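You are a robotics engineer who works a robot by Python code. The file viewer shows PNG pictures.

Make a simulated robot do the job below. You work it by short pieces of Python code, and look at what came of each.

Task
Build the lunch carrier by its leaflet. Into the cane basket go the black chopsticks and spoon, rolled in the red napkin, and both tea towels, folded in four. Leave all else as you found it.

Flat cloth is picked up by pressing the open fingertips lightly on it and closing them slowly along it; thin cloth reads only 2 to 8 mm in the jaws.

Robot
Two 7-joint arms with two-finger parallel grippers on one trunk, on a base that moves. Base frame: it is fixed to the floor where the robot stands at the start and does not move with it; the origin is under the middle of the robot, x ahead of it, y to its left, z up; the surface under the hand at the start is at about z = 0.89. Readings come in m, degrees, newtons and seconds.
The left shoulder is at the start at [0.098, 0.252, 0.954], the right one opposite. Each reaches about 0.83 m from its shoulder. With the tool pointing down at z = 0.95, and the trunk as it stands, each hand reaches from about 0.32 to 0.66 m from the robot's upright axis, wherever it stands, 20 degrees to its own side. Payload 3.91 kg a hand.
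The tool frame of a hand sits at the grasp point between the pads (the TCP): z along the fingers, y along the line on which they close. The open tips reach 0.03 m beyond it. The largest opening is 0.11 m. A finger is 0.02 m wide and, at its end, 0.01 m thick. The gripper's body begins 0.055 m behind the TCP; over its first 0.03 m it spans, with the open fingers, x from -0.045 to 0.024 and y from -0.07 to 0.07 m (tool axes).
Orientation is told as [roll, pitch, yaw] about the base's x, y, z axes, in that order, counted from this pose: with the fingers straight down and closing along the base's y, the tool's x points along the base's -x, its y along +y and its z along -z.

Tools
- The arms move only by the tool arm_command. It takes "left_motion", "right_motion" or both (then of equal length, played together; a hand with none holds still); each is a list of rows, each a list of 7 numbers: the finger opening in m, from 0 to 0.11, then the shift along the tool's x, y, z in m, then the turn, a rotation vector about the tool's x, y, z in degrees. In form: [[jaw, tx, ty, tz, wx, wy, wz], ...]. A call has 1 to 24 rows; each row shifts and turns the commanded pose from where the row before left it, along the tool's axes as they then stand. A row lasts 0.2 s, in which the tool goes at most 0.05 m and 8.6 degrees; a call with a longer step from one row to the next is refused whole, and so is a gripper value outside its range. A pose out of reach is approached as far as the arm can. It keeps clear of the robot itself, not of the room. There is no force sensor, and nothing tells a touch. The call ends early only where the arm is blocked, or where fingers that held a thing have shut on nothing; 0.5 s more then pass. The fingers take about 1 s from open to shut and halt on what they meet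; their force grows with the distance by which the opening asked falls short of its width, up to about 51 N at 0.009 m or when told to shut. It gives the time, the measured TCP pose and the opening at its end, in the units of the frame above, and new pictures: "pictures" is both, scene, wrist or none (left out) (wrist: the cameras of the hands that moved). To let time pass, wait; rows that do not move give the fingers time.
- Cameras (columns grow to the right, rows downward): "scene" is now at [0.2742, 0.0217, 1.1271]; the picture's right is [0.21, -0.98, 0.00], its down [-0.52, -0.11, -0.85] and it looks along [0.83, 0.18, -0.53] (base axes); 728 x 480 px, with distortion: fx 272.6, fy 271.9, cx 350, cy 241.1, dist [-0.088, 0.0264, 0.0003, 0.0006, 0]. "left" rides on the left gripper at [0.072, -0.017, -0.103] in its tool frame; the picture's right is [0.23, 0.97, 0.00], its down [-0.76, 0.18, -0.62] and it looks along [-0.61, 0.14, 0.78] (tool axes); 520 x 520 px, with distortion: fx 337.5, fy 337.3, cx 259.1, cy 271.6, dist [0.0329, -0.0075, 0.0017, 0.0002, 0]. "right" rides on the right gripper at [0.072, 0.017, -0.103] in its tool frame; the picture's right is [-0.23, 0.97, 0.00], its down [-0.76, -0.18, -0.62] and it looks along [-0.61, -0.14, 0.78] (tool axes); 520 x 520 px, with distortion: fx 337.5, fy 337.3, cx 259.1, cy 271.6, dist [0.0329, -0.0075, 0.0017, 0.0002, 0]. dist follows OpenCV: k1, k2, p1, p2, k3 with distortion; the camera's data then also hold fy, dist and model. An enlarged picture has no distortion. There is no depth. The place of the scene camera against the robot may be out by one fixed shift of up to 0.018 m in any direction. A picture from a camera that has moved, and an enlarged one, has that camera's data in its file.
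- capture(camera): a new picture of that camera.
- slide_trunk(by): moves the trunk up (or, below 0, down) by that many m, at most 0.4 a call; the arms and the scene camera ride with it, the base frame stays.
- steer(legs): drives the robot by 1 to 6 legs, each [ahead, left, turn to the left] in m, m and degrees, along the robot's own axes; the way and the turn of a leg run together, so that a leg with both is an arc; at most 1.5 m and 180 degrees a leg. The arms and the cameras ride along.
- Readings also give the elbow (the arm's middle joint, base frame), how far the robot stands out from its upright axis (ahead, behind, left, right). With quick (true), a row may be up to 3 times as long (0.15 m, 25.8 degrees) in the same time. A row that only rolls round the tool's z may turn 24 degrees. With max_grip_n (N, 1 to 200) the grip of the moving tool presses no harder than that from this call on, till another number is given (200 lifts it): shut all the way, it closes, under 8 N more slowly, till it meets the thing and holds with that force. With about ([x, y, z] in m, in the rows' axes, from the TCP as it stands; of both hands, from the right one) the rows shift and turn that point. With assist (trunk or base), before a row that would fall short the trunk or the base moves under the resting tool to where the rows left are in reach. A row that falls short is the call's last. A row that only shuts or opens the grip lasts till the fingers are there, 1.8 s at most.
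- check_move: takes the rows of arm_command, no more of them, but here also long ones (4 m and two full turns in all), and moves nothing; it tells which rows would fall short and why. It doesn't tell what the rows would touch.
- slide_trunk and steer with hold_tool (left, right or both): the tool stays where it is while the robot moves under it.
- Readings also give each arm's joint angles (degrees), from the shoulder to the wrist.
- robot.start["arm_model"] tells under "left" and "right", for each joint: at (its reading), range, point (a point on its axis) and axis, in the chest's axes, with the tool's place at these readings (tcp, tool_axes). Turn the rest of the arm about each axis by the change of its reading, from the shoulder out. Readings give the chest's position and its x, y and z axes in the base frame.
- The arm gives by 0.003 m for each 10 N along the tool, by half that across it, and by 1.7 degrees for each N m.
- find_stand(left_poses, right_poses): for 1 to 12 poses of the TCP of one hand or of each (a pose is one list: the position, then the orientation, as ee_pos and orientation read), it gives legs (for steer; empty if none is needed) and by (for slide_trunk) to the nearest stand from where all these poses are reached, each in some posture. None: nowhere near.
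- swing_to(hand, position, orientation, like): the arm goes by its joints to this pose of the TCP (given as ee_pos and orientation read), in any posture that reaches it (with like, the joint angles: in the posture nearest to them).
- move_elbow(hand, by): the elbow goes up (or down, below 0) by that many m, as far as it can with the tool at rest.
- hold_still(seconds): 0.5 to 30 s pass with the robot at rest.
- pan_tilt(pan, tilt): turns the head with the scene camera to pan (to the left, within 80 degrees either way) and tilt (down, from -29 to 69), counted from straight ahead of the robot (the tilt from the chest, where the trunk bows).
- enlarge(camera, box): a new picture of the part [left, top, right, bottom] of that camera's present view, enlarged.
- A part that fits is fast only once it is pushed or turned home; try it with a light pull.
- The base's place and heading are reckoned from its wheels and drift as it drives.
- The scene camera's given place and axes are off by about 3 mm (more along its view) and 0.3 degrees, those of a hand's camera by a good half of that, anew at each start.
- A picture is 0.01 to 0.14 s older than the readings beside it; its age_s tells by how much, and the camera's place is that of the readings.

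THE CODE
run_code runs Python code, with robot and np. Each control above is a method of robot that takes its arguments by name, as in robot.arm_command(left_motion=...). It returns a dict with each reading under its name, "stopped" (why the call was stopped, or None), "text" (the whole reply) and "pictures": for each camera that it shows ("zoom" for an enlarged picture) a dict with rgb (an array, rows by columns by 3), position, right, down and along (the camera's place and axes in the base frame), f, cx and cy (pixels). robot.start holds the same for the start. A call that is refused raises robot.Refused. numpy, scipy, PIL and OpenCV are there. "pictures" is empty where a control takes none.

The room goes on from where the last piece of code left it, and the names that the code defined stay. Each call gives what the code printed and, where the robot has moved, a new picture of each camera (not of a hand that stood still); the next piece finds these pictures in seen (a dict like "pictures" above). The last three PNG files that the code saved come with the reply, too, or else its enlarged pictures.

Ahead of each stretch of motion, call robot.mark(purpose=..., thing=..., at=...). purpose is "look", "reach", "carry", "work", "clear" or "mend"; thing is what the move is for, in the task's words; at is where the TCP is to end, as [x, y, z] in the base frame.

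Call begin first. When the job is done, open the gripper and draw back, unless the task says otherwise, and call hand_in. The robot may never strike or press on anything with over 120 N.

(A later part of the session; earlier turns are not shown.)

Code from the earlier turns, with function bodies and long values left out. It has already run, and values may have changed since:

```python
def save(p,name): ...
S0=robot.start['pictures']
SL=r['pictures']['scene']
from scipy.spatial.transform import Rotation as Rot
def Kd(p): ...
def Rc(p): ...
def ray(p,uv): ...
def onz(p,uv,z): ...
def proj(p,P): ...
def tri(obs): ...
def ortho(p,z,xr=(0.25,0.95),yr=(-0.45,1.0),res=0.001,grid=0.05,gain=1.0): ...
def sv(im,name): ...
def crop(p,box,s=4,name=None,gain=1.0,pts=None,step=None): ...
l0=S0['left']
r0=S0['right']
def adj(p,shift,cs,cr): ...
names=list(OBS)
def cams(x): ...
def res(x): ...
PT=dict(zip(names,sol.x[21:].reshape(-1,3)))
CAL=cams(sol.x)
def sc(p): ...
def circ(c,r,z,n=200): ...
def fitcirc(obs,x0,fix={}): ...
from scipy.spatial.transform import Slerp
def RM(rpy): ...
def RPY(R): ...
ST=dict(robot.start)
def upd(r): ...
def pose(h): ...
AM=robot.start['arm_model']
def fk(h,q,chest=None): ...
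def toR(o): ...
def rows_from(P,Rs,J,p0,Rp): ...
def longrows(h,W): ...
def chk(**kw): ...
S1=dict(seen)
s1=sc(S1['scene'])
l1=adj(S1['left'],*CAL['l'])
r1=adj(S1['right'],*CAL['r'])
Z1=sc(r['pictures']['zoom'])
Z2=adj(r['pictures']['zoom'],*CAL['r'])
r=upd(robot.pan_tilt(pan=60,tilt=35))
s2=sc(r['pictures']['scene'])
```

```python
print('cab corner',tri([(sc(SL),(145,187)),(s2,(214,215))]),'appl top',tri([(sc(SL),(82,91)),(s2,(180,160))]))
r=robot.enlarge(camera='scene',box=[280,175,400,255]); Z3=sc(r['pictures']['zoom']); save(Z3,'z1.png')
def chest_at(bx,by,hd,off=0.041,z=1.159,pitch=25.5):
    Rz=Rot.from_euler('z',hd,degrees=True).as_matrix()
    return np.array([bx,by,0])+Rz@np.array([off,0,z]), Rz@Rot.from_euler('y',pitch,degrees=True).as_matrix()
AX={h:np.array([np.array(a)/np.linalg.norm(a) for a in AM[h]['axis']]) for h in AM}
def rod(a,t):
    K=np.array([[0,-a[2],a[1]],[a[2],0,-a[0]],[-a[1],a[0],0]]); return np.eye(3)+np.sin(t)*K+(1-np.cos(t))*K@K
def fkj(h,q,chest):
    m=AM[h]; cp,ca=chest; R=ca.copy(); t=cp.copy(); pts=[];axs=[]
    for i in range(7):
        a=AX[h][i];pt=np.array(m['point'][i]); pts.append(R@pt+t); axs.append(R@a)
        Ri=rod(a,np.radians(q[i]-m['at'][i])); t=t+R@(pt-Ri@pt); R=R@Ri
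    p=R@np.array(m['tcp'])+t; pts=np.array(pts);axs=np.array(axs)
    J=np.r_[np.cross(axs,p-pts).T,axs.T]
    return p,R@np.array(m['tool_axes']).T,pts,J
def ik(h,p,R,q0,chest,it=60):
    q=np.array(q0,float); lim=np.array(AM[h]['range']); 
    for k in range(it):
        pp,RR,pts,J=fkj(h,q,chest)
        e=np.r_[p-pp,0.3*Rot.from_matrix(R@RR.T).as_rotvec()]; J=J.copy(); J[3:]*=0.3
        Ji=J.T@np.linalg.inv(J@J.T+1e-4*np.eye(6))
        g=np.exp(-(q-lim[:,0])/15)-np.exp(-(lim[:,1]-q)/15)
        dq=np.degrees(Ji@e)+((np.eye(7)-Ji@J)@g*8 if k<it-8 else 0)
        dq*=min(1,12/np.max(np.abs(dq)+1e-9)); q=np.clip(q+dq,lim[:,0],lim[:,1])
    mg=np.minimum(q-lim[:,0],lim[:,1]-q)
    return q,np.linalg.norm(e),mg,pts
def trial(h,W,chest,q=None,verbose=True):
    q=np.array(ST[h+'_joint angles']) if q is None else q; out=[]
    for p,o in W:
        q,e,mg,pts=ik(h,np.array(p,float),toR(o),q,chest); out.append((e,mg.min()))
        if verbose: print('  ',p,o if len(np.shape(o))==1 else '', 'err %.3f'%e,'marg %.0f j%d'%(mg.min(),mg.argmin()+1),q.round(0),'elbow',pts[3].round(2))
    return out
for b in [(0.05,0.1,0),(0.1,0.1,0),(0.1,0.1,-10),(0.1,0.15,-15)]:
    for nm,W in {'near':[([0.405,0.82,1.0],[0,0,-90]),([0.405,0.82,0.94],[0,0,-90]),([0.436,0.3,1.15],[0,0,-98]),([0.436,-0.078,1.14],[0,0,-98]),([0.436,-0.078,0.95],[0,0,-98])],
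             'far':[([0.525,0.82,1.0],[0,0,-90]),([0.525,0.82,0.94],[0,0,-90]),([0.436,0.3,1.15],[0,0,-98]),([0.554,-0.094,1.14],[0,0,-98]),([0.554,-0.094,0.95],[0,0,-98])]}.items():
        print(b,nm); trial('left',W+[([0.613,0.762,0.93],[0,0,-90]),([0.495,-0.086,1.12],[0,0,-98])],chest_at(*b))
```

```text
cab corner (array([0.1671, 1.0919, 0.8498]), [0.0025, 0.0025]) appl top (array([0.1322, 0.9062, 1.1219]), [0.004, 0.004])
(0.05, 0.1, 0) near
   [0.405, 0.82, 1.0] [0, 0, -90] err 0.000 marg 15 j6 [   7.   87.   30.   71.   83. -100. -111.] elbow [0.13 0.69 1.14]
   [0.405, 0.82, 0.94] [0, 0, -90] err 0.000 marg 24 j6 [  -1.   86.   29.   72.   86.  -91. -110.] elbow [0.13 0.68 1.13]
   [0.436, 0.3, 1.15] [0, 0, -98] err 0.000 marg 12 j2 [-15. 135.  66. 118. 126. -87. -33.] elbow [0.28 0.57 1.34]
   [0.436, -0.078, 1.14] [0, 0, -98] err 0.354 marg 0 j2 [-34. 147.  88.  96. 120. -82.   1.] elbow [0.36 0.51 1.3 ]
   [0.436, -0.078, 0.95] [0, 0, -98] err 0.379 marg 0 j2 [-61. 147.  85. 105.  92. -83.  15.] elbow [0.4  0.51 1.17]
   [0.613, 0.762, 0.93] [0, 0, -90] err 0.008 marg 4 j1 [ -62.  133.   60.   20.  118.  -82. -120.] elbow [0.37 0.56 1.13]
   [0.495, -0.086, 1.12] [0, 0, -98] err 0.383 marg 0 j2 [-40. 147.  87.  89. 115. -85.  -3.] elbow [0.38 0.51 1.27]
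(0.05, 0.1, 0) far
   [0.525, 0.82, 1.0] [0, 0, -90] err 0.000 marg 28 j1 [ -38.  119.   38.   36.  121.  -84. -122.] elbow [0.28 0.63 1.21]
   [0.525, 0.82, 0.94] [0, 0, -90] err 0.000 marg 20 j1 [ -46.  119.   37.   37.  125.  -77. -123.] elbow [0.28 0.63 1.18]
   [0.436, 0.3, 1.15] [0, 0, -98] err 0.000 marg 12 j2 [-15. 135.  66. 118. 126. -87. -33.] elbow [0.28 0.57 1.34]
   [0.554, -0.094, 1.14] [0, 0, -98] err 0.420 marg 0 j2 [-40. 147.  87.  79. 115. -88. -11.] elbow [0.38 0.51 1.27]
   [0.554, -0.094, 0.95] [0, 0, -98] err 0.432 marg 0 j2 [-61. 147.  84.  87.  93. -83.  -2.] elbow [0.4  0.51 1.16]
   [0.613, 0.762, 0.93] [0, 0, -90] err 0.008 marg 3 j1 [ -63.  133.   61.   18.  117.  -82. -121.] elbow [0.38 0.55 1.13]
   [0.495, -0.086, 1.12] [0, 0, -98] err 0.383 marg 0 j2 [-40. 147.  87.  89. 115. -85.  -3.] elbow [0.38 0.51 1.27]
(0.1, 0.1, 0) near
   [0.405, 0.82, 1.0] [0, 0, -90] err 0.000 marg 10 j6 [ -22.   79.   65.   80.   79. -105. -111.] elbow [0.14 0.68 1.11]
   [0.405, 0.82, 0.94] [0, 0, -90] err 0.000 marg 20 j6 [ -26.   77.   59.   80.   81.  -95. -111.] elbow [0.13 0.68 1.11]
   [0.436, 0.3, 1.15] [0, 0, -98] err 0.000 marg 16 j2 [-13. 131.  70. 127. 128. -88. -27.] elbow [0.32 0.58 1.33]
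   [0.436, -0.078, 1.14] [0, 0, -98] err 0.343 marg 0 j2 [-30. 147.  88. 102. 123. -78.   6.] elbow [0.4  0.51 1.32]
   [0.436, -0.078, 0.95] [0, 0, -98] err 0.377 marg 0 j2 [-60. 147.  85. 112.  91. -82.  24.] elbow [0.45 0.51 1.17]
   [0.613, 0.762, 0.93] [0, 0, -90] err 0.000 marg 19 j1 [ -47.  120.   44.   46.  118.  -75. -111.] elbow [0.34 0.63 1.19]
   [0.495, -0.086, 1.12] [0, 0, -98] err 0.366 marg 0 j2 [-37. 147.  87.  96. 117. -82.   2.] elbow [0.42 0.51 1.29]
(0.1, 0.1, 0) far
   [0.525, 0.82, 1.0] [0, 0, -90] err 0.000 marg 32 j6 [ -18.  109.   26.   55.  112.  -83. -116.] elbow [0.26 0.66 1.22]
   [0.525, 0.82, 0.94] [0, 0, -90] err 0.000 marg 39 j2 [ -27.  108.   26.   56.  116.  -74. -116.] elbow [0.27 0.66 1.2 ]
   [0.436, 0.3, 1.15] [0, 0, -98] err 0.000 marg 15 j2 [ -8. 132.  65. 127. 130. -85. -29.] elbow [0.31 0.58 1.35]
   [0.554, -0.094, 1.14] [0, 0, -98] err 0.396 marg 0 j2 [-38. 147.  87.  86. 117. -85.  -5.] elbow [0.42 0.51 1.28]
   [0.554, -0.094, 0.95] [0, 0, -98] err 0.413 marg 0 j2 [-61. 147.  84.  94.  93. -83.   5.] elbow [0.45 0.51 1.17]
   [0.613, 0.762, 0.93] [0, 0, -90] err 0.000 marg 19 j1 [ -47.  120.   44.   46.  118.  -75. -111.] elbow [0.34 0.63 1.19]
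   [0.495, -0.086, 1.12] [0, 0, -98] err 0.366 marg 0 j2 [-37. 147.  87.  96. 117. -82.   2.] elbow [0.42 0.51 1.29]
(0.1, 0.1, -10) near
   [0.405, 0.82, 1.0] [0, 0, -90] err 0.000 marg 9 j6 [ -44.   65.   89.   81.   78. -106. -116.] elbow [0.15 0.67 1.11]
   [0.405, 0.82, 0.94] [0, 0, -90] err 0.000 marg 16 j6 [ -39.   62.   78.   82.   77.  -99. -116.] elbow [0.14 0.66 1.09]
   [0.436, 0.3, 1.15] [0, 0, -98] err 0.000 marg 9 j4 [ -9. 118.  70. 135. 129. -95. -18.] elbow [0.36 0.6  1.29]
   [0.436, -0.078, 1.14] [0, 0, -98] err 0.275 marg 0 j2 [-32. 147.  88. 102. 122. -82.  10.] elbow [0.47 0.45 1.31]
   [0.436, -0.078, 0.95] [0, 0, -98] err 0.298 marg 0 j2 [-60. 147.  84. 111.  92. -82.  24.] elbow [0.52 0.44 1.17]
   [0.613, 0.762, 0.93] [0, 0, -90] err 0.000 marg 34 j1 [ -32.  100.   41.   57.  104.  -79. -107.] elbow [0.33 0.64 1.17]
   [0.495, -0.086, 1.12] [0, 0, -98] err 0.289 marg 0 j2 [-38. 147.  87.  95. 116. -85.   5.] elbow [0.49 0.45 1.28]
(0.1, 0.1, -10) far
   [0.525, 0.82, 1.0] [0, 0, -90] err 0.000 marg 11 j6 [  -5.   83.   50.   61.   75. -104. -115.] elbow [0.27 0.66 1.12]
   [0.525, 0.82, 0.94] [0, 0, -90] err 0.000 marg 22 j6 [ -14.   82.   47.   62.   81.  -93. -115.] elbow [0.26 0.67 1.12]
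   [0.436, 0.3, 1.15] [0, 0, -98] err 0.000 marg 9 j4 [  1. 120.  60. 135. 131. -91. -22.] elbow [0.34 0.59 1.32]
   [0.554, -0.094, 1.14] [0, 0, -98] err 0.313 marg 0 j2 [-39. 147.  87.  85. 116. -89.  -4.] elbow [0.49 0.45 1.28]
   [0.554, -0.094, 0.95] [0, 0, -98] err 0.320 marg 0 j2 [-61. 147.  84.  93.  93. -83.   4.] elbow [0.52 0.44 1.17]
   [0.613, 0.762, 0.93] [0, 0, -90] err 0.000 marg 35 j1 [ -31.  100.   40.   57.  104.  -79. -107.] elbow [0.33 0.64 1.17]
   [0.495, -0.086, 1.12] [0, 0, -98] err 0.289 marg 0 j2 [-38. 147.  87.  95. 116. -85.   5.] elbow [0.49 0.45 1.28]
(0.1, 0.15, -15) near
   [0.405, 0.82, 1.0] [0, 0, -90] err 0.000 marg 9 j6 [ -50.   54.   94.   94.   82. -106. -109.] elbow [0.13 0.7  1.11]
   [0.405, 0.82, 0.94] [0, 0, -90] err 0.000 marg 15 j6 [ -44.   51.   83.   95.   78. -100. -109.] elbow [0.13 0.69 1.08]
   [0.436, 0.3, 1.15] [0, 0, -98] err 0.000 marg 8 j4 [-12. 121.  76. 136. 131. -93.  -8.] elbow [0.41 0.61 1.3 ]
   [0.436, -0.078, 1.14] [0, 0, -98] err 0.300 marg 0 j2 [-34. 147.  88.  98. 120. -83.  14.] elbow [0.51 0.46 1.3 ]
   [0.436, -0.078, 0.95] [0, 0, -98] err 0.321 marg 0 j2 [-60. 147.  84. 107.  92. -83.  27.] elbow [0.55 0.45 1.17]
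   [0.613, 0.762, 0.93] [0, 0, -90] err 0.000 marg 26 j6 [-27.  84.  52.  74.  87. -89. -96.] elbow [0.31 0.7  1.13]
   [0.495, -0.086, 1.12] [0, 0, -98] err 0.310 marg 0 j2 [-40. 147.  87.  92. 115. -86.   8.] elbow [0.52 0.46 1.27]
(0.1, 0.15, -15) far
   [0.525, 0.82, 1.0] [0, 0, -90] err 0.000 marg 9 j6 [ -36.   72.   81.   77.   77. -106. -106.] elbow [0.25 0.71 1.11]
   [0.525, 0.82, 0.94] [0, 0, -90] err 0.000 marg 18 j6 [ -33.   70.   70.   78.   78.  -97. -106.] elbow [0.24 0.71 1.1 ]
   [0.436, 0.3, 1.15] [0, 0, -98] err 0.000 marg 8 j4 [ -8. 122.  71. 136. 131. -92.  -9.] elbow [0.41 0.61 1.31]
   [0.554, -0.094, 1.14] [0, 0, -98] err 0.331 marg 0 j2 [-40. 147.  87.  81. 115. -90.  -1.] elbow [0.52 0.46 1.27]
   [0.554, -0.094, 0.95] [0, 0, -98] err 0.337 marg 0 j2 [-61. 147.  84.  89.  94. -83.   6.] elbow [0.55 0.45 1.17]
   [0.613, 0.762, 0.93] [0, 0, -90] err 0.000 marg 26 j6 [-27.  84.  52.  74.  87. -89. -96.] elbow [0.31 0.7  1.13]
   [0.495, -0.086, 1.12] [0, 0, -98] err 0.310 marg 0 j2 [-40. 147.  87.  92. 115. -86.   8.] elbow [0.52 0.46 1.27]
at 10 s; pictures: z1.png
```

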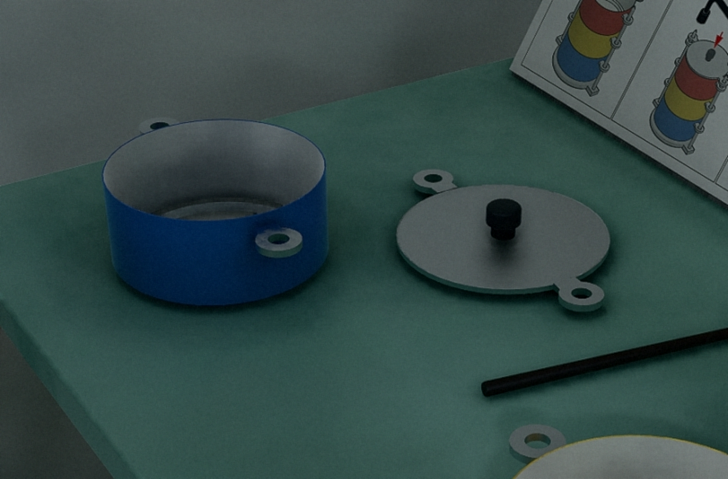

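```python
rng=np.random.default_rng(0)
def allsol(h,p,o,chest,n=14,show=True):
    lim=np.array(AM[h]['range']); out=[]
    for k in range(n):
        q0=lim[:,0]+(lim[:,1]-lim[:,0])*(0.1+0.8*rng.random(7))
        q,e,mg,pts=ik(h,np.array(p,float),toR(o),q0,chest,it=70)
        if e<0.002 and not any(np.abs(q-a[0]).max()<25 for a in out): out.append((q,mg.min(),mg.argmin()+1,pts[3]))
    out.sort(key=lambda a:-a[1])
    if show:
        print(p,o)
        for q,m,j,el in out[:4]: print('    ',q.round(0),'marg %.0f j%d'%(m,j),el.round(2))
    return out
for b in [(0.1,0.05,0),(0.1,0.1,-15)]:
    print('BASE',b); ch=chest_at(*b)
    for p,o in [([0.405,0.82,0.96],[0,0,-90]),([0.525,0.82,0.96],[0,0,-90]),([0.436,-0.078,1.14],[0,0,-98]),([0.554,-0.094,1.14],[0,0,-98]),([0.436,-0.078,0.95],[0,0,-98]),([0.554,-0.094,0.95],[0,0,-98])]:
        allsol('left',p,o,ch)
```

```text
BASE (0.1, 0.05, 0)
[0.405, 0.82, 0.96] [0, 0, -90]
     [ 12. 115. -36.  65. -41.  63.  47.] marg 32 j2 [0.21 0.61 1.27]
     [  69.   97.  -53.   65.   99.  -84. -121.] marg 31 j6 [0.16 0.64 1.18]
     [116.  95. -90.  65. -90.  90.  59.] marg 25 j6 [0.16 0.64 1.15]
     [-17.  83.  52.  64. -99.  96.  59.] marg 19 j6 [0.16 0.64 1.12]
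[0.525, 0.82, 0.96] [0, 0, -90]
     [ 121.   69. -104.   29.  -81.   88.   50.] marg 27 j6 [0.31 0.6  1.16]
     [-43. 116.  29.  29. -49.  80.  47.] marg 23 j1 [0.32 0.59 1.19]
     [111.  41.  80.  29. 103.  93.  20.] marg 22 j6 [0.39 0.54 1.14]
     [ -46.  114.   42.   29.  121.  -82. -132.] marg 20 j1 [0.31 0.6  1.18]
[0.436, -0.078, 1.14] [0, 0, -98]
     [142.  -8. -83.  88. 116. -94.  -0.] marg 15 j2 [0.45 0.23 1.3 ]
     [ 160.   -8. -102.   88.  -44.   78.  168.] marg 4 j7 [0.39 0.22 1.38]
[0.554, -0.094, 1.14] [0, 0, -98]
     [141. -14. -92.  59. 116. -96. -24.] marg 9 j2 [0.44 0.19 1.29]
     [ 146.  -15. -100.   59.  -55.   91.  153.] marg 8 j2 [0.43 0.19 1.31]
[0.436, -0.078, 0.95] [0, 0, -98]
     [118.  -8. -94.  97.  92. -86.   7.] marg 15 j2 [0.48 0.23 1.16]
[0.554, -0.094, 0.95] [0, 0, -98]
     [115. -12. -92.  70.  90. -88. -17.] marg 11 j2 [0.48 0.21 1.15]
     [ 122.  -12. -100.   70.  -80.   81.  163.] marg 9 j7 [0.48 0.2  1.18]
     [  97.  -15.  -68.   70.   63. -107.  -21.] marg 8 j6 [0.46 0.19 1.06]
BASE (0.1, 0.1, -15)
[0.405, 0.82, 0.96] [0, 0, -90]
     [ 105.  124.  -89.   81.   97.  -84. -117.] marg 23 j2 [0.15 0.65 1.18]
     [ 76. 125. -85.  81. -63.  67.  57.] marg 22 j2 [0.18 0.64 1.26]
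     [  75.  125.  -85.   81.  118.  -67. -123.] marg 22 j2 [0.18 0.64 1.26]
     [ 36. 128. -82.  81. -23.  50.  36.] marg 19 j2 [0.27 0.61 1.33]
[0.525, 0.82, 0.96] [0, 0, -90]
     [ 55. 108. -60.  63. -61.  73.  60.] marg 39 j2 [0.28 0.65 1.23]
     [  79.  105.  -70.   63.  106.  -80. -117.] marg 35 j6 [0.27 0.66 1.19]
     [125.  44.  96.  63.  78.  82.  -0.] marg 33 j6 [0.5  0.51 1.18]
     [-12. 128. -63.  63.  17.  58.  22.] marg 19 j2 [0.41 0.57 1.29]
[0.436, -0.078, 1.14] [0, 0, -98]
     [141.  -0. -85.  91. 116. -94.  10.] marg 21 j6 [0.5  0.22 1.3 ]
     [ 135.   -1.  -79.   91.  -70.   99. -168.] marg 4 j7 [0.51 0.21 1.27]
     [ 166.   -4. -113.   91.  -36.   72.  172.] marg 0 j7 [0.42 0.22 1.4 ]
[0.554, -0.094, 1.14] [0, 0, -98]
     [ 151.   -5. -110.   67.  -48.   86.  161.] marg 11 j7 [0.47 0.2  1.33]
[0.436, -0.078, 0.95] [0, 0, -98]
     [120.  -0. -96. 100.  93. -84.  16.] marg 23 j2 [0.54 0.21 1.17]
     [ 161.  -19. -133.  100.  -33.   41.  170.] marg 2 j7 [0.41 0.14 1.35]
[0.554, -0.094, 0.95] [0, 0, -98]
     [ 121.   -0. -100.   77.   98.  -82.   -6.] marg 23 j2 [0.53 0.21 1.18]
     [ 137.   -6. -121.   77.  -59.   65.  168.] marg 4 j7 [0.51 0.19 1.26]
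at 10 s; pictures: none, as the robot has not moved
```

```python
print('blue ears',onz(Z3,(279,238),0.9393),onz(Z3,(160,125),0.9393),tri([(Z3,(279,238)),(l1,(478,156.5))]))
print(fitcirc([(Z3,[(103,174),(218,119.5),(327,165),(205,220),(140,209),(290,202),(150,131),(290,133)])],[0.465,0.82,0.0594,0.946],{2:0.0594,3:0.946}))
print('lid',tri([(Z3,(433,177)),(l1,(459,236))]),tri([(Z3,(581,292)),(l1,(378,220.5))]),tri([(Z3,(504,207)),(l1,(421,232.5))]))
print('handle sockets bottom',onz(Z1,(206,388),0.89),onz(Z1,(175,238),0.89),onz(Z2,(347,170),0.89),onz(Z2,(407,316),0.89))
for b in [(0.14,0.08,-13),(0.14,0.05,-10),(0.16,0.05,-15)]:
    print('BASE',b); ch=chest_at(*b)
    trial('left',[([0.525,0.82,1.0],[0,0,-90]),([0.525,0.82,0.94],[0,0,-90]),([0.55,0.6,1.1],[0,0,-90]),([0.55,0.3,1.15],[0,0,-98]),([0.554,-0.094,1.14],[0,0,-98]),([0.554,-0.094,0.95],[0,0,-98]),([0.55,0.3,1.15],[0,0,-98]),([0.548,0.46,0.94],[0,0,-90]),([0.71,0.495,0.94],[0,0,-80]),([0.613,0.762,0.93],[0,0,-90]),([0.55,0.3,1.15],[0,0,-98]),([0.495,-0.086,1.12],[0,0,-98])],ch,q=np.array([110,85,-90,65,95,-88,-121.]))
    trial('right',[([0.45,-0.30,1.2],[15,0,0]),([0.45,-0.30,1.2],[0,-15,75]),([0.71,-0.067,0.95],[0,0,0]),([0.495,-0.086,1.18],[0,0,82])],ch)
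```

```text
blue ears [0.4671 0.744  0.9393] [0.465  0.8959 0.9393] (array([0.4673, 0.745 , 0.9388]), [0.0003, 0.0003])
(array([0.4661, 0.8198, 0.0594, 0.946 ]), array([0.1, 0.1, 0.4, 0.1, 0.4, 0.4, 0.1, 1. ]))
lid (array([0.6056, 0.827 , 0.9015]), [0.0009, 0.0009]) (array([0.6099, 0.6779, 0.8995]), [0.0003, 0.0003]) (array([0.6056, 0.7483, 0.9184]), [0.0002, 0.0002])
handle sockets bottom [ 0.6356 -0.0763  0.89  ] [ 0.7861 -0.0661  0.89  ] [ 0.6394 -0.0797  0.89  ] [ 0.7941 -0.0693  0.89  ]
BASE (0.14, 0.08, -13)
   [0.525, 0.82, 1.0] [0, 0, -90] err 0.000 marg 24 j6 [  94.  106.  -72.   63.   96.  -91. -119.] elbow [0.27 0.64 1.18]
   [0.525, 0.82, 0.94] [0, 0, -90] err 0.000 marg 37 j6 [  87.  106.  -80.   64.  104.  -78. -120.] elbow [0.28 0.64 1.18]
   [0.55, 0.6, 1.1] [0, 0, -90] err 0.000 marg 25 j6 [ 67. 120. -39. 106. 113. -90. -81.] elbow [0.24 0.62 1.28]
   [0.55, 0.3, 1.15] [0, 0, -98] err 0.000 marg 19 j4 [ 11. 122.  39. 125. 127. -88. -36.] elbow [0.38 0.56 1.33]
   [0.554, -0.094, 1.14] [0, 0, -98] err 0.252 marg 0 j2 [-37. 147.  87.  92. 117. -88.   1.] elbow [0.54 0.41 1.29]
   [0.554, -0.094, 0.95] [0, 0, -98] err 0.259 marg 0 j2 [-60. 147.  83. 101.  93. -83.  10.] elbow [0.58 0.4  1.17]
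   [0.55, 0.3, 1.15] [0, 0, -98] err 0.000 marg 18 j6 [ -5. 115.  59. 125. 123. -97. -30.] elbow [0.42 0.57 1.29]
   [0.548, 0.46, 0.94] [0, 0, -90] err 0.000 marg 15 j4 [-25.  77.  52. 129.  84. -96. -49.] elbow [0.3  0.64 1.1 ]
   [0.71, 0.495, 0.94] [0, 0, -80] err 0.000 marg 39 j2 [-23. 108.  33.  91. 102. -73. -56.] elbow [0.43 0.59 1.21]
   [0.613, 0.762, 0.93] [0, 0, -90] err 0.000 marg 24 j6 [ -12.   82.   42.   63.   82.  -91. -109.] elbow [0.33 0.64 1.12]
   [0.55, 0.3, 1.15] [0, 0, -98] err 0.000 marg 19 j4 [  4. 118.  48. 125. 125. -93. -33.] elbow [0.4  0.57 1.31]
   [0.495, -0.086, 1.12] [0, 0, -98] err 0.238 marg 0 j2 [-36. 147.  87. 103. 118. -84.  10.] elbow [0.54 0.41 1.29]
   [0.45, -0.3, 1.2] [15, 0, 0] err 0.000 marg 8 j6 [ 143.   64.  -81.  109.  -54.  107. -137.] elbow [ 0.22 -0.49  1.23]
   [0.45, -0.3, 1.2] [0, -15, 75] err 0.162 marg 0 j6 [ 106.   51.  -30.  108.  -63.  115. -172.] elbow [ 0.3  -0.47  1.14]
   [0.71, -0.067, 0.95] [0, 0, 0] err 0.000 marg 27 j6 [ 115.    5.  -92.   62.  -89.   88. -137.] elbow [ 0.47 -0.26  1.15]
   [0.495, -0.086, 1.18] [0, 0, 82] err 0.053 marg 0 j6 [ 124.   21.  -60.  107.  -70.  115. -172.] elbow [ 0.42 -0.34  1.21]
BASE (0.14, 0.05, -10)
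   [0.525, 0.82, 1.0] [0, 0, -90] err 0.000 marg 20 j6 [ 102.   96.  -71.   51.   88.  -95. -125.] elbow [0.29 0.62 1.16]
   [0.525, 0.82, 0.94] [0, 0, -90] err 0.000 marg 32 j6 [  91.   97.  -77.   51.   99.  -83. -126.] elbow [0.29 0.62 1.16]
   [0.55, 0.6, 1.1] [0, 0, -90] err 0.000 marg 22 j6 [ 63. 114. -33.  99. 110. -93. -84.] elbow [0.24 0.6  1.26]
   [0.55, 0.3, 1.15] [0, 0, -98] err 0.000 marg 22 j4 [ 11. 122.  38. 122. 126. -89. -41.] elbow [0.36 0.54 1.33]
   [0.554, -0.094, 1.14] [0, 0, -98] err 0.240 marg 0 j2 [-36. 147.  87.  94. 118. -88.  -1.] elbow [0.53 0.4  1.29]
   [0.554, -0.094, 0.95] [0, 0, -98] err 0.248 marg 0 j2 [-60. 147.  83. 103.  93. -83.   8.] elbow [0.56 0.39 1.17]
   [0.55, 0.3, 1.15] [0, 0, -98] err 0.000 marg 17 j6 [ -5. 115.  58. 122. 121. -98. -35.] elbow [0.39 0.56 1.28]
   [0.548, 0.46, 0.94] [0, 0, -90] err 0.000 marg 19 j4 [-21.  79.  48. 125.  84. -95. -54.] elbow [0.28 0.62 1.11]
   [0.71, 0.495, 0.94] [0, 0, -80] err 0.000 marg 34 j2 [-26. 113.  33.  85. 107. -71. -62.] elbow [0.42 0.56 1.22]
   [0.613, 0.762, 0.93] [0, 0, -90] err 0.000 marg 37 j6 [ -15.   97.   21.   51.  107.  -78. -116.] elbow [0.35 0.6  1.17]
   [0.55, 0.3, 1.15] [0, 0, -98] err 0.000 marg 22 j4 [  8. 121.  40. 122. 125. -90. -40.] elbow [0.37 0.55 1.32]
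   [0.495, -0.086, 1.12] [0, 0, -98] err 0.223 marg 0 j2 [-35. 147.  87. 105. 119. -84.   8.] elbow [0.52 0.4  1.3 ]
   [0.45, -0.3, 1.2] [15, 0, 0] err 0.000 marg 8 j6 [ 142.   66.  -78.  113.  -52.  107. -130.] elbow [ 0.25 -0.52  1.23]
   [0.45, -0.3, 1.2] [0, -15, 75] err 0.122 marg 0 j6 [ 106.   52.  -29.  114.  -61.  115. -172.] elbow [ 0.32 -0.5   1.14]
   [0.71, -0.067, 0.95] [0, 0, 0] err 0.000 marg 27 j6 [ 116.    7.  -92.   65.  -89.   88. -132.] elbow [ 0.48 -0.27  1.15]
   [0.495, -0.086, 1.18] [0, 0, 82] err 0.025 marg 0 j6 [ 126.   20.  -61.  108.  -68.  115. -172.] elbow [ 0.45 -0.35  1.22]
BASE (0.16, 0.05, -15)
   [0.525, 0.82, 1.0] [0, 0, -90] err 0.000 marg 25 j6 [  93.  109.  -74.   55.   99.  -90. -127.] elbow [0.3  0.61 1.19]
   [0.525, 0.82, 0.94] [0, 0, -90] err 0.000 marg 37 j6 [  90.  108.  -85.   56.  107.  -78. -128.] elbow [0.31 0.61 1.18]
   [0.55, 0.6, 1.1] [0, 0, -90] err 0.000 marg 22 j2 [ 75. 125. -49. 104. 113. -90. -88.] elbow [0.24 0.58 1.28]
   [0.55, 0.3, 1.15] [0, 0, -98] err 0.000 marg 15 j4 [ 30. 119.  22. 129. 128. -90. -39.] elbow [0.37 0.55 1.32]
   [0.554, -0.094, 1.14] [0, 0, -98] err 0.194 marg 0 j2 [-35. 147.  87.  98. 119. -88.   4.] elbow [0.57 0.36 1.29]
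   [0.554, -0.094, 0.95] [0, 0, -98] err 0.201 marg 0 j2 [-60. 147.  83. 107.  93. -82.  13.] elbow [0.61 0.35 1.17]
   [0.55, 0.3, 1.15] [0, 0, -98] err 0.000 marg 10 j6 [  -1.  105.   60.  129.  122. -105.  -28.] elbow [0.42 0.57 1.24]
   [0.548, 0.46, 0.94] [0, 0, -90] err 0.000 marg 13 j4 [-36.  67.  65. 131.  83. -98. -56.] elbow [0.28 0.61 1.09]
   [0.71, 0.495, 0.94] [0, 0, -80] err 0.000 marg 32 j6 [-20.  95.  38.  94.  93. -83. -58.] elbow [0.42 0.58 1.17]
   [0.613, 0.762, 0.93] [0, 0, -90] err 0.000 marg 22 j6 [ -20.   78.   56.   59.   78.  -93. -116.] elbow [0.35 0.6  1.11]
   [0.55, 0.3, 1.15] [0, 0, -98] err 0.000 marg 12 j6 [   7.  107.   52.  129.  123. -103.  -30.] elbow [0.42 0.57 1.26]
   [0.495, -0.086, 1.12] [0, 0, -98] err 0.187 marg 0 j2 [-34. 147.  87. 109. 120. -83.  13.] elbow [0.57 0.36 1.3 ]
   [0.45, -0.3, 1.2] [15, 0, 0] err 0.000 marg 10 j6 [ 142.   61.  -78.  113.  -52.  105. -132.] elbow [ 0.24 -0.52  1.24]
   [0.45, -0.3, 1.2] [0, -15, 75] err 0.123 marg 0 j6 [ 107.   47.  -30.  114.  -61.  115. -172.] elbow [ 0.32 -0.5   1.14]
   [0.71, -0.067, 0.95] [0, 0, 0] err 0.000 marg 24 j2 [ 116.    1.  -93.   63.  -89.   88. -133.] elbow [ 0.48 -0.27  1.15]
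   [0.495, -0.086, 1.18] [0, 0, 82] err 0.027 marg 0 j6 [ 126.   15.  -60.  108.  -69.  115. -172.] elbow [ 0.44 -0.35  1.22]
at 10 s; pictures: none, as the robot has not moved
```

```python
import copy,time
AM_orig=copy.deepcopy(AM)
AM=copy.deepcopy(AM); AM['left']['range'][1]=[-23,88]
WW=[([0.525,0.82,0.98],[0,0,-90],[121,69,-104,29,99,-88,-130]),([0.606,0.75,0.93],[0,0,-90],[121,60,-104,29,99,-88,-130]),([0.548,0.46,0.94],[0,0,-90],[121,60,-104,90,99,-88,-70]),([0.554,-0.094,1.14],[0,0,-98],[141,-14,-92,59,116,-96,-24]),([0.554,-0.094,0.95],[0,0,-98],[115,-12,-92,70,90,-88,-17]),([0.495,-0.086,1.12],[0,0,-98],[141,-14,-92,59,116,-96,-24])]
outs=[]
for bx in (0.06,0.10,0.14):
  for by in (0.04,0.08,0.12):
    for hd in (0,-5,-10):
        ch=chest_at(bx,by,hd); ms=[]
        for p,o,q0 in WW:
            q,e,mg,pts=ik('left',np.array(p),toR(o),q0,ch,it=40); ms.append(round(mg.min()) if e<0.002 else -1)
        outs.append((min(ms),(bx,by,hd),ms))
for o in sorted(outs,reverse=True)[:8]: print(o)
```

```text
(11, (0.1, 0.04, 0), [11, 18, 14, 11, 13, 16])
(7, (0.14, 0.04, 0), [10, 18, 7, 13, 14, 16])
(6, (0.06, 0.08, -5), [13, 25, 14, 6, 10, 13])
(5, (0.1, 0.04, -5), [13, 20, 5, 18, 20, 22])
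(4, (0.14, 0.08, 0), [4, 14, 11, 5, 7, 9])
(4, (0.06, 0.08, -10), [4, 14, 5, 15, 18, 20])
(3, (0.1, 0.08, -5), [3, 13, 8, 10, 12, 14])
(2, (0.1, 0.08, 0), [12, 23, 17, 2, 5, 8])
at 10 s; pictures: none, as the robot has not moved
```

```python
sl=sc(SL)
for uv in [(127,243),(127,189),(62,258),(145,187),(163,270)]: print(uv,onz(sl,uv,0.85),onz(sl,uv,0.87))
for uv in [(82,91),(55,91)]: print(uv,onz(sl,uv,1.122),ray(sl,uv)[1])
crop(SL,(0,60,260,420),3,'c1.png',1.2)
crop(s2,(0,130,280,360),4,'c2.png',1.2)
qa=np.array(ST['left_joint angles']); ch=chest_at(0.10,0.04,0)
qb,e,mg,pts=ik('left',np.array([0.52,0.80,1.04]),RM([0,0,-90]),[121,69,-104,29,99,-88,-130],ch); print(qb,e)
for t in np.linspace(0,1,11):
    p,R,pts,J=fkj('left',qa+(qb-qa)*t,ch); print(round(t,1),p,pts[3],pts[5])
```

```text
(127, 243) [0.1252 0.7183 0.85  ] [0.1334 0.6745 0.87  ]
(127, 189) [0.1158 1.1034 0.85  ] [0.1247 1.0328 0.87  ]
(62, 258) [0.0173 0.7267 0.85  ] [0.0329 0.6823 0.87  ]
(145, 187) [0.165  1.0877 0.85  ] [0.1704 1.0182 0.87  ]
(163, 270) [0.1834 0.5708 0.85  ] [0.1875 0.5372 0.87  ]
(82, 91) [0.1287 0.9621 1.122 ] [-0.1292  0.9914 -0.0185]
(55, 91) [0.0798 0.9933 1.122 ] [-0.1769  0.9841 -0.0177]
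[ 131.9489   70.7558  -98.1534   35.2191   87.0252  -98.6468 -126.1509] 1.2924687468624185e-15
0.0 [0.5441 0.4691 1.3007] [0.2573 0.5097 1.3841] [0.5441 0.4692 1.4906]
0.1 [0.5035 0.5737 1.3119] [0.2055 0.541  1.3683] [0.4819 0.5772 1.5007]
0.2 [0.454  0.6644 1.2938] [0.164  0.5683 1.3383] [0.4174 0.673  1.48  ]
0.3 [0.4098 0.7345 1.2487] [0.137  0.5908 1.2984] [0.3642 0.7511 1.4323]
0.4 [0.3819 0.7811 1.1857] [0.1267 0.6079 1.2545] [0.3329 0.808  1.3672]
0.5 [0.375  0.8055 1.1176] [0.1332 0.6193 1.2126] [0.3278 0.8432 1.2977]
0.6 [0.3883 0.8122 1.0571] [0.1543 0.625  1.1785] [0.3477 0.8583 1.2369]
0.7 [0.4166 0.8081 1.0141] [0.1861 0.625  1.1569] [0.3861 0.8569 1.1951]
0.8 [0.4527 0.8008 0.9949] [0.2236 0.6199 1.1505] [0.4341 0.8437 1.179 ]
0.9 [0.4896 0.7968 1.003 ] [0.2608 0.6102 1.1603] [0.4818 0.8234 1.1909]
1.0 [0.52 0.8  1.04] [0.2924 0.5964 1.1854] [0.5201 0.7999 1.23  ]
at 10 s; pictures: c1.png, c2.png
```

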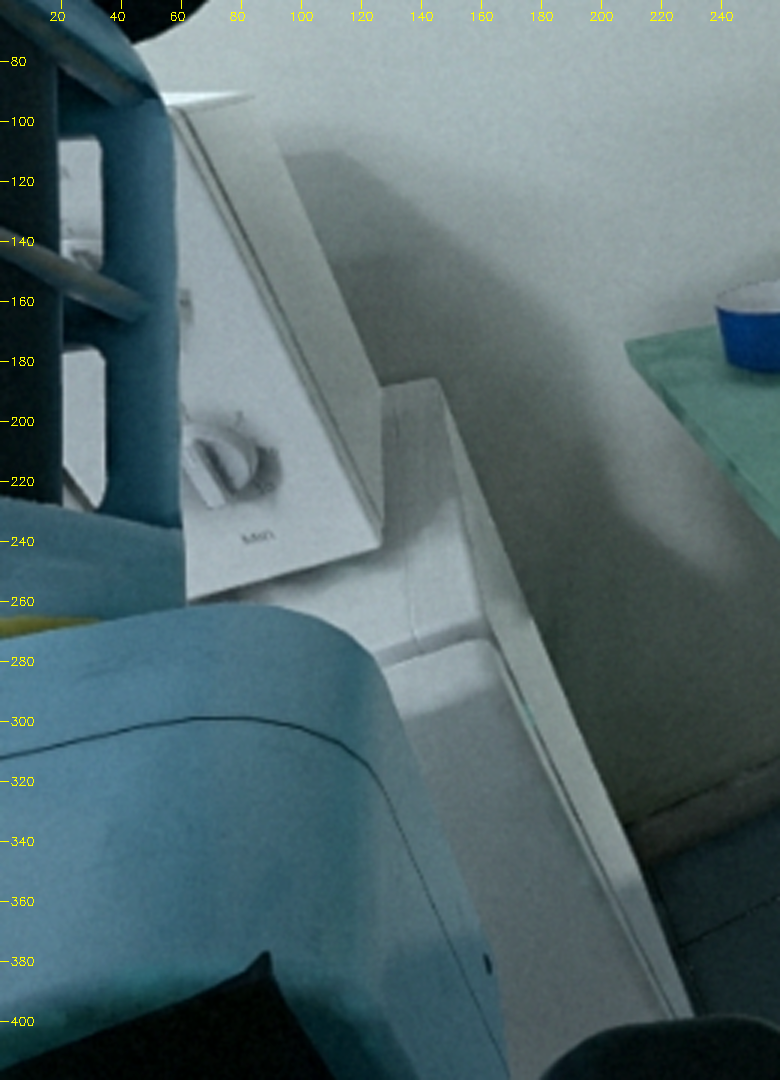

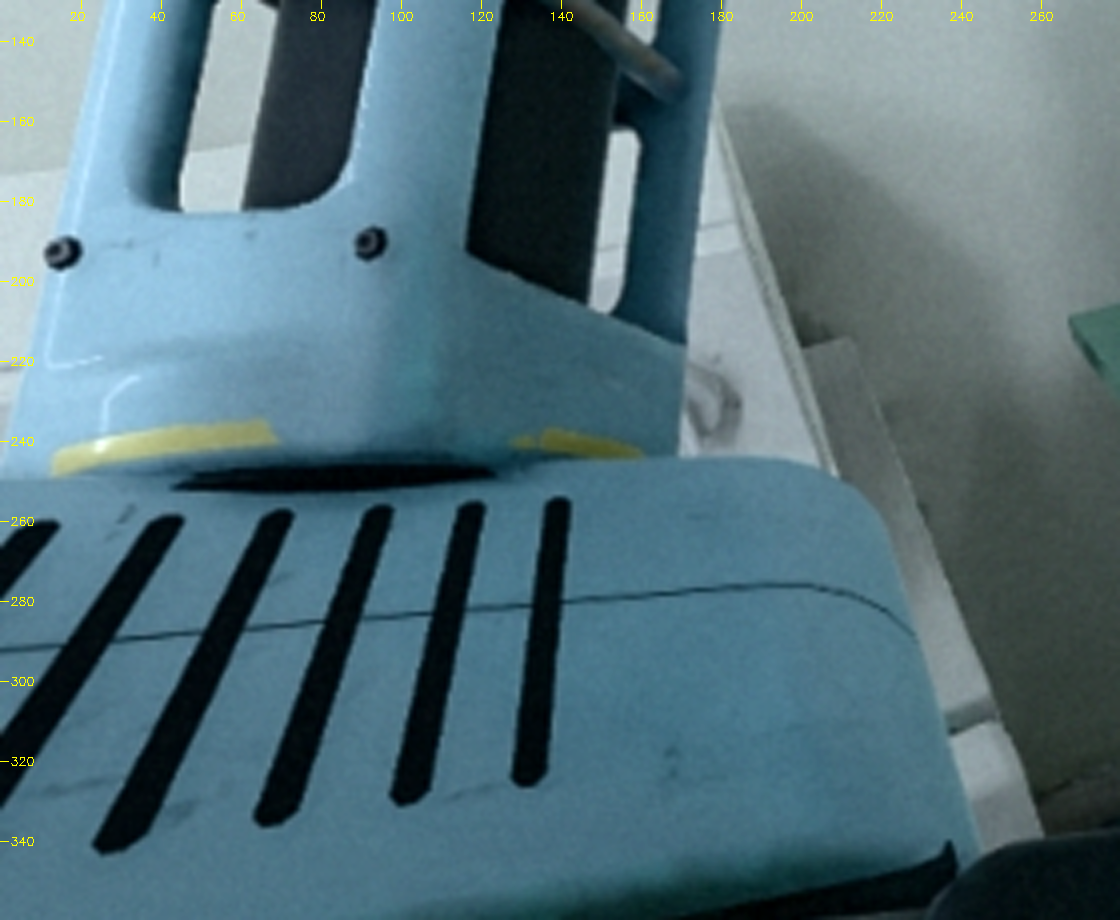

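```python
robot.mark(purpose='reach',thing='blue tin',at=[0.55,0.47,1.30])
r=upd(robot.steer(legs=[[0.105,0.04,0]])); print(r['text'])
s3=sc(r['pictures']['scene'])
r=robot.enlarge(camera='scene',box=[240,165,360,245]); Z4=sc(r['pictures']['zoom'])
for P in ([0.4672,0.7445,0.9393],[0.465,0.8959,0.9393],[0.6056,0.7483,0.9184]): print(proj(Z4,P))
```

```text
t: 11.6
left_ee_pos: [0.5506, 0.4681, 1.3016]
left_orientation: [0.0, -0.1, 0.3]
left_finger_gap: 0.11
left_joint angles: [8.4, 136.4, 33.0, 75.3, 132.0, -106.5, 12.9]
left_elbow: [0.264, 0.509, 1.384]
right_ee_pos: [0.5819, 0.0543, 1.2684]
right_orientation: [0.3, -0.5, 0.0]
right_finger_gap: 0.11
right_joint angles: [143.9, 1.0, -75.3, 61.1, -70.5, 115.2, -111.7]
right_elbow: [0.454, -0.1888, 1.3161]
trunk travel left (down, up): [-0.413, 0.101]
robot x, y, heading: [0.1048, 0.0424, 0.1]
stands out: [0.53, 0.29, 0.54, 0.31]
chest position: [0.1467, 0.0394, 1.1594]
chest axes: [[0.9032, -0.0014, -0.4292], [0.0017, 1.0, 0.0003], [0.4292, -0.001, 0.9032]]
head pan, tilt: [59.9, 35.0]
[[351.9009 390.3925]]
[[245.0177 258.557 ]]
[[608.3508 349.5015]]
at 12 s; pictures: scene, right, left, 029_zoom.png
```

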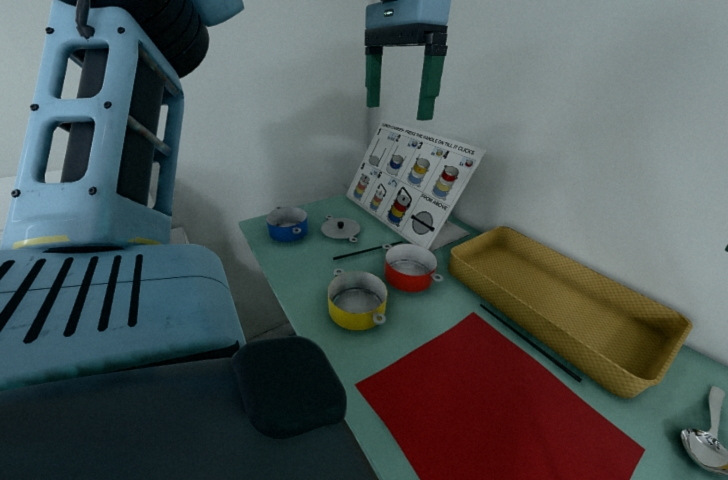

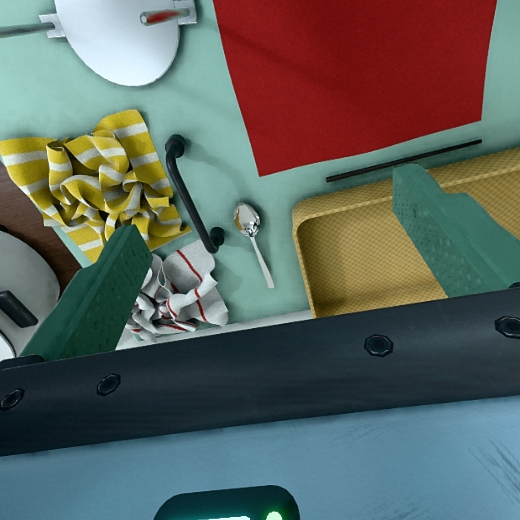

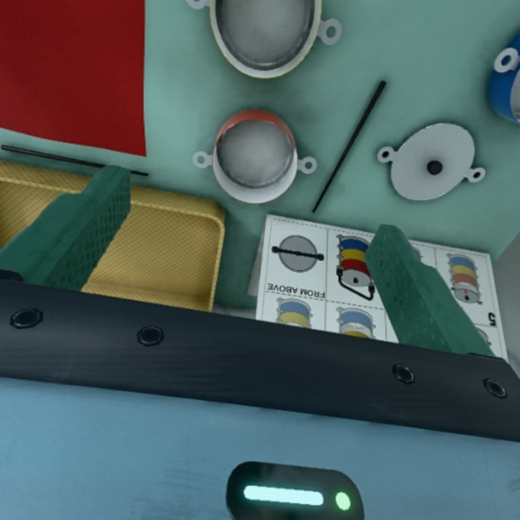

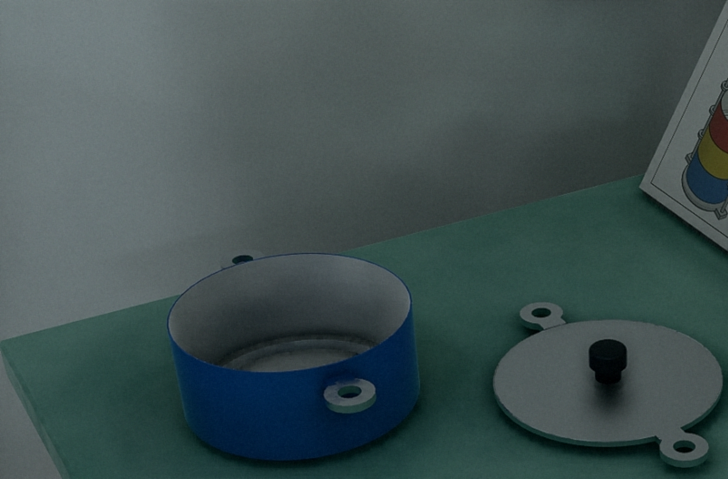

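```python
JAW={'left':0.11,'right':0.11}
def W(p=None,o=None,j=None,v=0.045,t=0): return dict(p=p,o=o,j=j,v=v,t=t)
def plan(ways,win=2.0,start=None):
    hs=list(ways); n=len(ways[hs[0]]); K={}
    for h in hs:
        p,R=(start or {}).get(h) or pose(h); j=JAW[h]; K[h]=[(p,R,j)]
        for w in ways[h]:
            p=p if w['p'] is None else np.array(w['p'],float); R=R if w['o'] is None else toR(w['o']); j=j if w['j'] is None else w['j']
            K[h].append((p,R,j))
    T=[0.]
    for i in range(n):
        c=1e-3
        for h in hs:
            a,b=K[h][i],K[h][i+1]; w=ways[h][i]
            c=max(c,np.linalg.norm(a[0]-b[0])/w['v'],Rot.from_matrix(a[1].T@b[1]).magnitude()*57.3/8.0,w['t'])
        T.append(T[-1]+c)
    N=int(np.ceil(T[-1]+win-1e-6)); T=np.array(T)*(N-win)/T[-1]
    rows={};path={}
    for h in hs:
        sl_=Slerp(T,Rot.from_matrix([k[1] for k in K[h]])); PP=np.array([k[0] for k in K[h]]); JJ=[k[2] for k in K[h]]
        P=[];Rs=[];J=[]
        for i in range(1,N+1):
            ts=np.clip(np.linspace(i-win,i,21),0,T[-1])
            P.append(np.array([np.interp(ts,T,PP[:,a]).mean() for a in range(3)])); Rs.append(sl_(ts).mean().as_matrix()); J.append(np.interp(ts,T,JJ).mean())
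        rows[h]=rows_from(P,Rs,J,K[h][0][0],K[h][0][1]); path[h]=(np.array(P),Rs,J)
    return rows,path
def brief(r):
    s='t %.1f stopped %s'%(r['t'],r['stopped'])
    for h in ('left','right'): s+='\n %s %s %s gap %s q %s'%(h,r[h+'_ee_pos'],r[h+'_orientation'],r[h+'_finger_gap'],np.round(r[h+'_joint angles']).astype(int).tolist())
    extra=[l for l in r['text'].split('\n') if not l.startswith(('t:','left_','right_','trunk travel','robot x','stands out','chest ','head pan'))]
    print(s,*extra)
def go(left=None,right=None,win=2.0,check=False,start=None,**kw):
    ways={h:w for h,w in (('left',left),('right',right)) if w}
    rows,path=plan(ways,win,start); N=len(next(iter(rows.values())))
    if check:
        k=int(np.ceil(N/24)); rr={}
        for h in rows:
            P,Rs,J=path[h]; idx=sorted(set(list(range(k-1,N,k))+[N-1]))[-24:]
            rr[h+'_motion']=rows_from([P[i] for i in idx],[Rs[i] for i in idx],[J[i] for i in idx],*((start or {}).get(h) or pose(h)))
        print(N,'rows;',robot.check_move(**rr)['text']); return path
    nc=int(np.ceil(N/24)); per=int(np.ceil(N/nc))
    for i in range(0,N,per):
        r=upd(robot.arm_command(**{h+'_motion':rows[h][i:i+per] for h in rows},**kw))
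        for h in rows: JAW[h]=rows[h][i:i+per][-1][0]
        if r['stopped']: break
    brief(r); return r
def grip(left=None,right=None,n=1,**kw):
    m={h+'_motion':[[j,0,0,0,0,0,0]]*n for h,j in (('left',left),('right',right)) if j is not None}
    r=upd(robot.arm_command(**m,**kw))
    for h,j in (('left',left),('right',right)):
        if j is not None: JAW[h]=j
    brief(r); return r
def chest(): return np.array(ST['chest position']),np.array(ST['chest axes']).T
CAMT={}
for h,pic in (('left',l0),('right',r0)):
    p,R=np.array(robot.start[h+'_ee_pos']),RM(robot.start[h+'_orientation'])
    CAMT[h]=(R.T@(pic['position']-p),Rc(pic)@R)
def vcam(h,p,o):
    R=toR(o); q=dict(S0[h]); q['position']=np.array(p)+R@CAMT[h][0]; q['right'],q['down'],q['along']=CAMT[h][1]@R.T; return q
tips=np.array([PT['Ltip'],PT['Rtip']])
for p,o in [([0.48,-0.30,1.17],[45,0,0]),([0.48,-0.30,1.17],[50,10,0]),([0.47,-0.29,1.17],[45,-10,15]),([0.50,-0.30,1.17],[55,15,0]),([0.48,-0.31,1.18],[40,-20,30])]:
    c=vcam('right',p,o); print(c['position'],proj(c,tips).round(0).tolist()); trial('right',[(p,o)],chest())
```

```text
[ 0.4083 -0.3622  1.2553] [[400.0, 87.0], [300.0, 121.0]]
   [0.48, -0.3, 1.17] [45, 0, 0] err 0.000 marg 24 j6 [ 106.   83.  -52.  110.  -42.   91. -141.] elbow [ 0.23 -0.54  1.16]
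[ 0.4232 -0.3694  1.2608] [[378.0, 108.0], [287.0, 147.0]]
   [0.48, -0.3, 1.17] [50, 10, 0] err 0.000 marg 21 j6 [ 105.   81.  -53.  106.  -36.   94. -137.] elbow [ 0.24 -0.54  1.15]
[ 0.4036 -0.3721  1.2416] [[370.0, 160.0], [284.0, 163.0]]
   [0.47, -0.29, 1.17] [45, -10, 15] err 0.000 marg 16 j7 [  99.   81.  -44.  111.  -41.   93. -156.] elbow [ 0.24 -0.54  1.15]
[ 0.4497 -0.376   1.2593] [[350.0, 101.0], [262.0, 137.0]]
   [0.5, -0.3, 1.17] [55, 15, 0] err 0.000 marg 21 j6 [ 103.   78.  -54.  101.  -33.   94. -135.] elbow [ 0.26 -0.53  1.15]
[ 0.4221 -0.4063  1.2405] [[353.0, 187.0], [288.0, 161.0]]
   [0.48, -0.31, 1.18] [40, -20, 30] err 0.000 marg 5 j7 [  86.   72.  -22.  105.  -46.  106. -167.] elbow [ 0.28 -0.52  1.12]
at 12 s; pictures: none, as the robot has not moved
```

```python
wr=[W([0.49,-0.30,1.17],[50,10,0])]
go(right=wr,check=True)
robot.mark(purpose='clear',thing='lunch carrier frame',at=[0.49,-0.30,1.17])
r=go(right=wr)
qb,e,mg,pts=ik('left',np.array([0.50,0.79,1.06]),RM([0,0,-90]),[121,69,-104,29,99,-88,-130],chest()); print(qb,e,mg.min())
qa=np.array(ST['left_joint angles'])
for t in np.linspace(0,1,11):
    p,R,pts,J=fkj('left',qa+(qb-qa)*t,chest()); print(round(t,1),p,pts[3])
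```

```text
11 rows; every row is in reach
t 14.1 stopped None
 left [0.5514, 0.4685, 1.3012] [-0.1, -0.1, 0.3] gap 0.11 q [8, 136, 33, 75, 132, -107, 13]
 right [0.4898, -0.3, 1.1696] [50.2, 10.0, -0.2] gap 0.11 q [115, 81, -65, 104, -35, 93, -138] right joints allow a turn about the tool's z of: [310.0, -30.0]
[ 134.7374   78.4722  -93.4208   48.7918   82.5888 -104.0268 -120.6165] 3.573397629103418e-16 9.527833848834874
0.0 [0.5512 0.4688 1.301 ] [0.2647 0.5096 1.3833]
0.1 [0.5085 0.5657 1.3152] [0.2121 0.5379 1.3712]
0.2 [0.458  0.6499 1.3033] [0.1687 0.563  1.3451]
0.3 [0.4124 0.7163 1.267 ] [0.1382 0.5844 1.309 ]
0.4 [0.3814 0.7626 1.2135] [0.123  0.6016 1.2679]
0.5 [0.3702 0.7896 1.1536] [0.1234 0.6142 1.2274]
0.6 [0.3786 0.8004 1.0983] [0.138  0.6222 1.1928]
0.7 [0.4023 0.8002 1.0566] [0.1635 0.6257 1.1686]
0.8 [0.435  0.7949 1.0346] [0.1954 0.6249 1.1577]
0.9 [0.4699 0.7902 1.0354] [0.2286 0.6202 1.1614]
1.0 [0.5  0.79 1.06] [0.258  0.6121 1.1793]
at 14 s; pictures: scene, right
```

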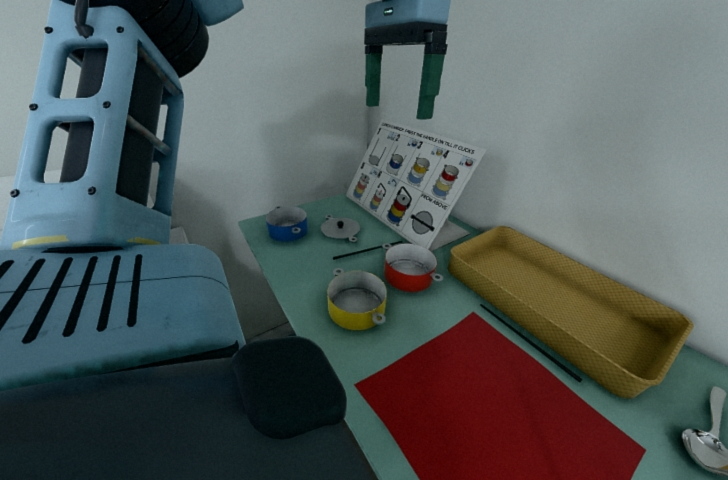

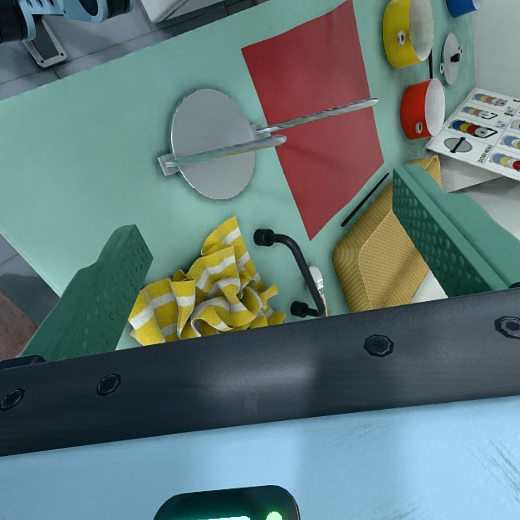

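```python
tp=[0.51,0.80,1.055]
qb,e,mg,pts=ik('left',np.array(tp),RM([0,0,-90]),[121,69,-104,29,99,-88,-130],chest()); print(qb,e,mg.min())
robot.mark(purpose='reach',thing='blue tin',at=tp)
r=upd(robot.swing_to(hand='left',position=tp,orientation=[0,0,-90],like=[float(a) for a in qb])); brief(r); print(r['left_elbow'])
```

```text
[ 134.8628   74.5825  -96.3787   40.935    83.9923 -101.829  -124.4645] 6.044364340612289e-16 13.171019001073134
t 19.4 stopped None
 left [0.5109, 0.8003, 1.0549] [-0.2, 0.1, -90.0] gap 0.11 q [132, 74, -93, 40, 83, -102, -125]
 right [0.4906, -0.2998, 1.1699] [50.0, 10.1, -0.2] gap 0.11 q [113, 81, -64, 104, -36, 93, -138]
[0.2801, 0.6038, 1.187]
at 19 s; pictures: scene, left
```

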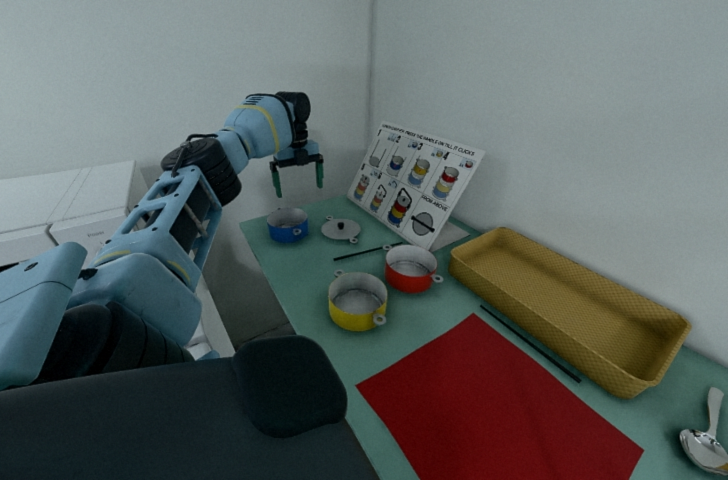

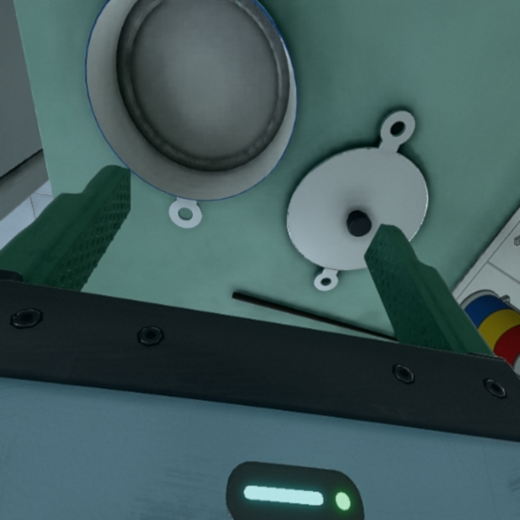

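```python
l4=seen['left']; p,R=pose('left')
tipsP=[p+R@np.array([a,b,0.03]) for a in(-0.01,0.01) for b in (-0.055,0.055,-0.065,0.065)]
crop(l4,(70,0,440,300),3,'c1.png',1.5,pts=list(proj(l4,tipsP))+list(proj(l4,circ([0.4661,0.8198],0.0594,0.946,40))))
print(fitcirc([(l4,[(85,70),(200,199.5),(297,100),(112,150),(270,168),(107,5),(270,10)])],[0.466,0.82,0.0594,0.946]))
print(onz(l4,(185.3,213.5),0.9393), onz(l4,(397.5,128),0.900),onz(l4,(326,281.5),0.900))
```

```text
(array([0.4661, 0.8174, 0.0606, 0.9401]), array([1.2, 0.4, 0.6, 2. , 2.4, 2.7, 2.6]))
[0.4671 0.7433 0.9393] [0.6062 0.8251 0.9   ] [0.6066 0.6753 0.9   ]
at 19 s; pictures: c1.png
```

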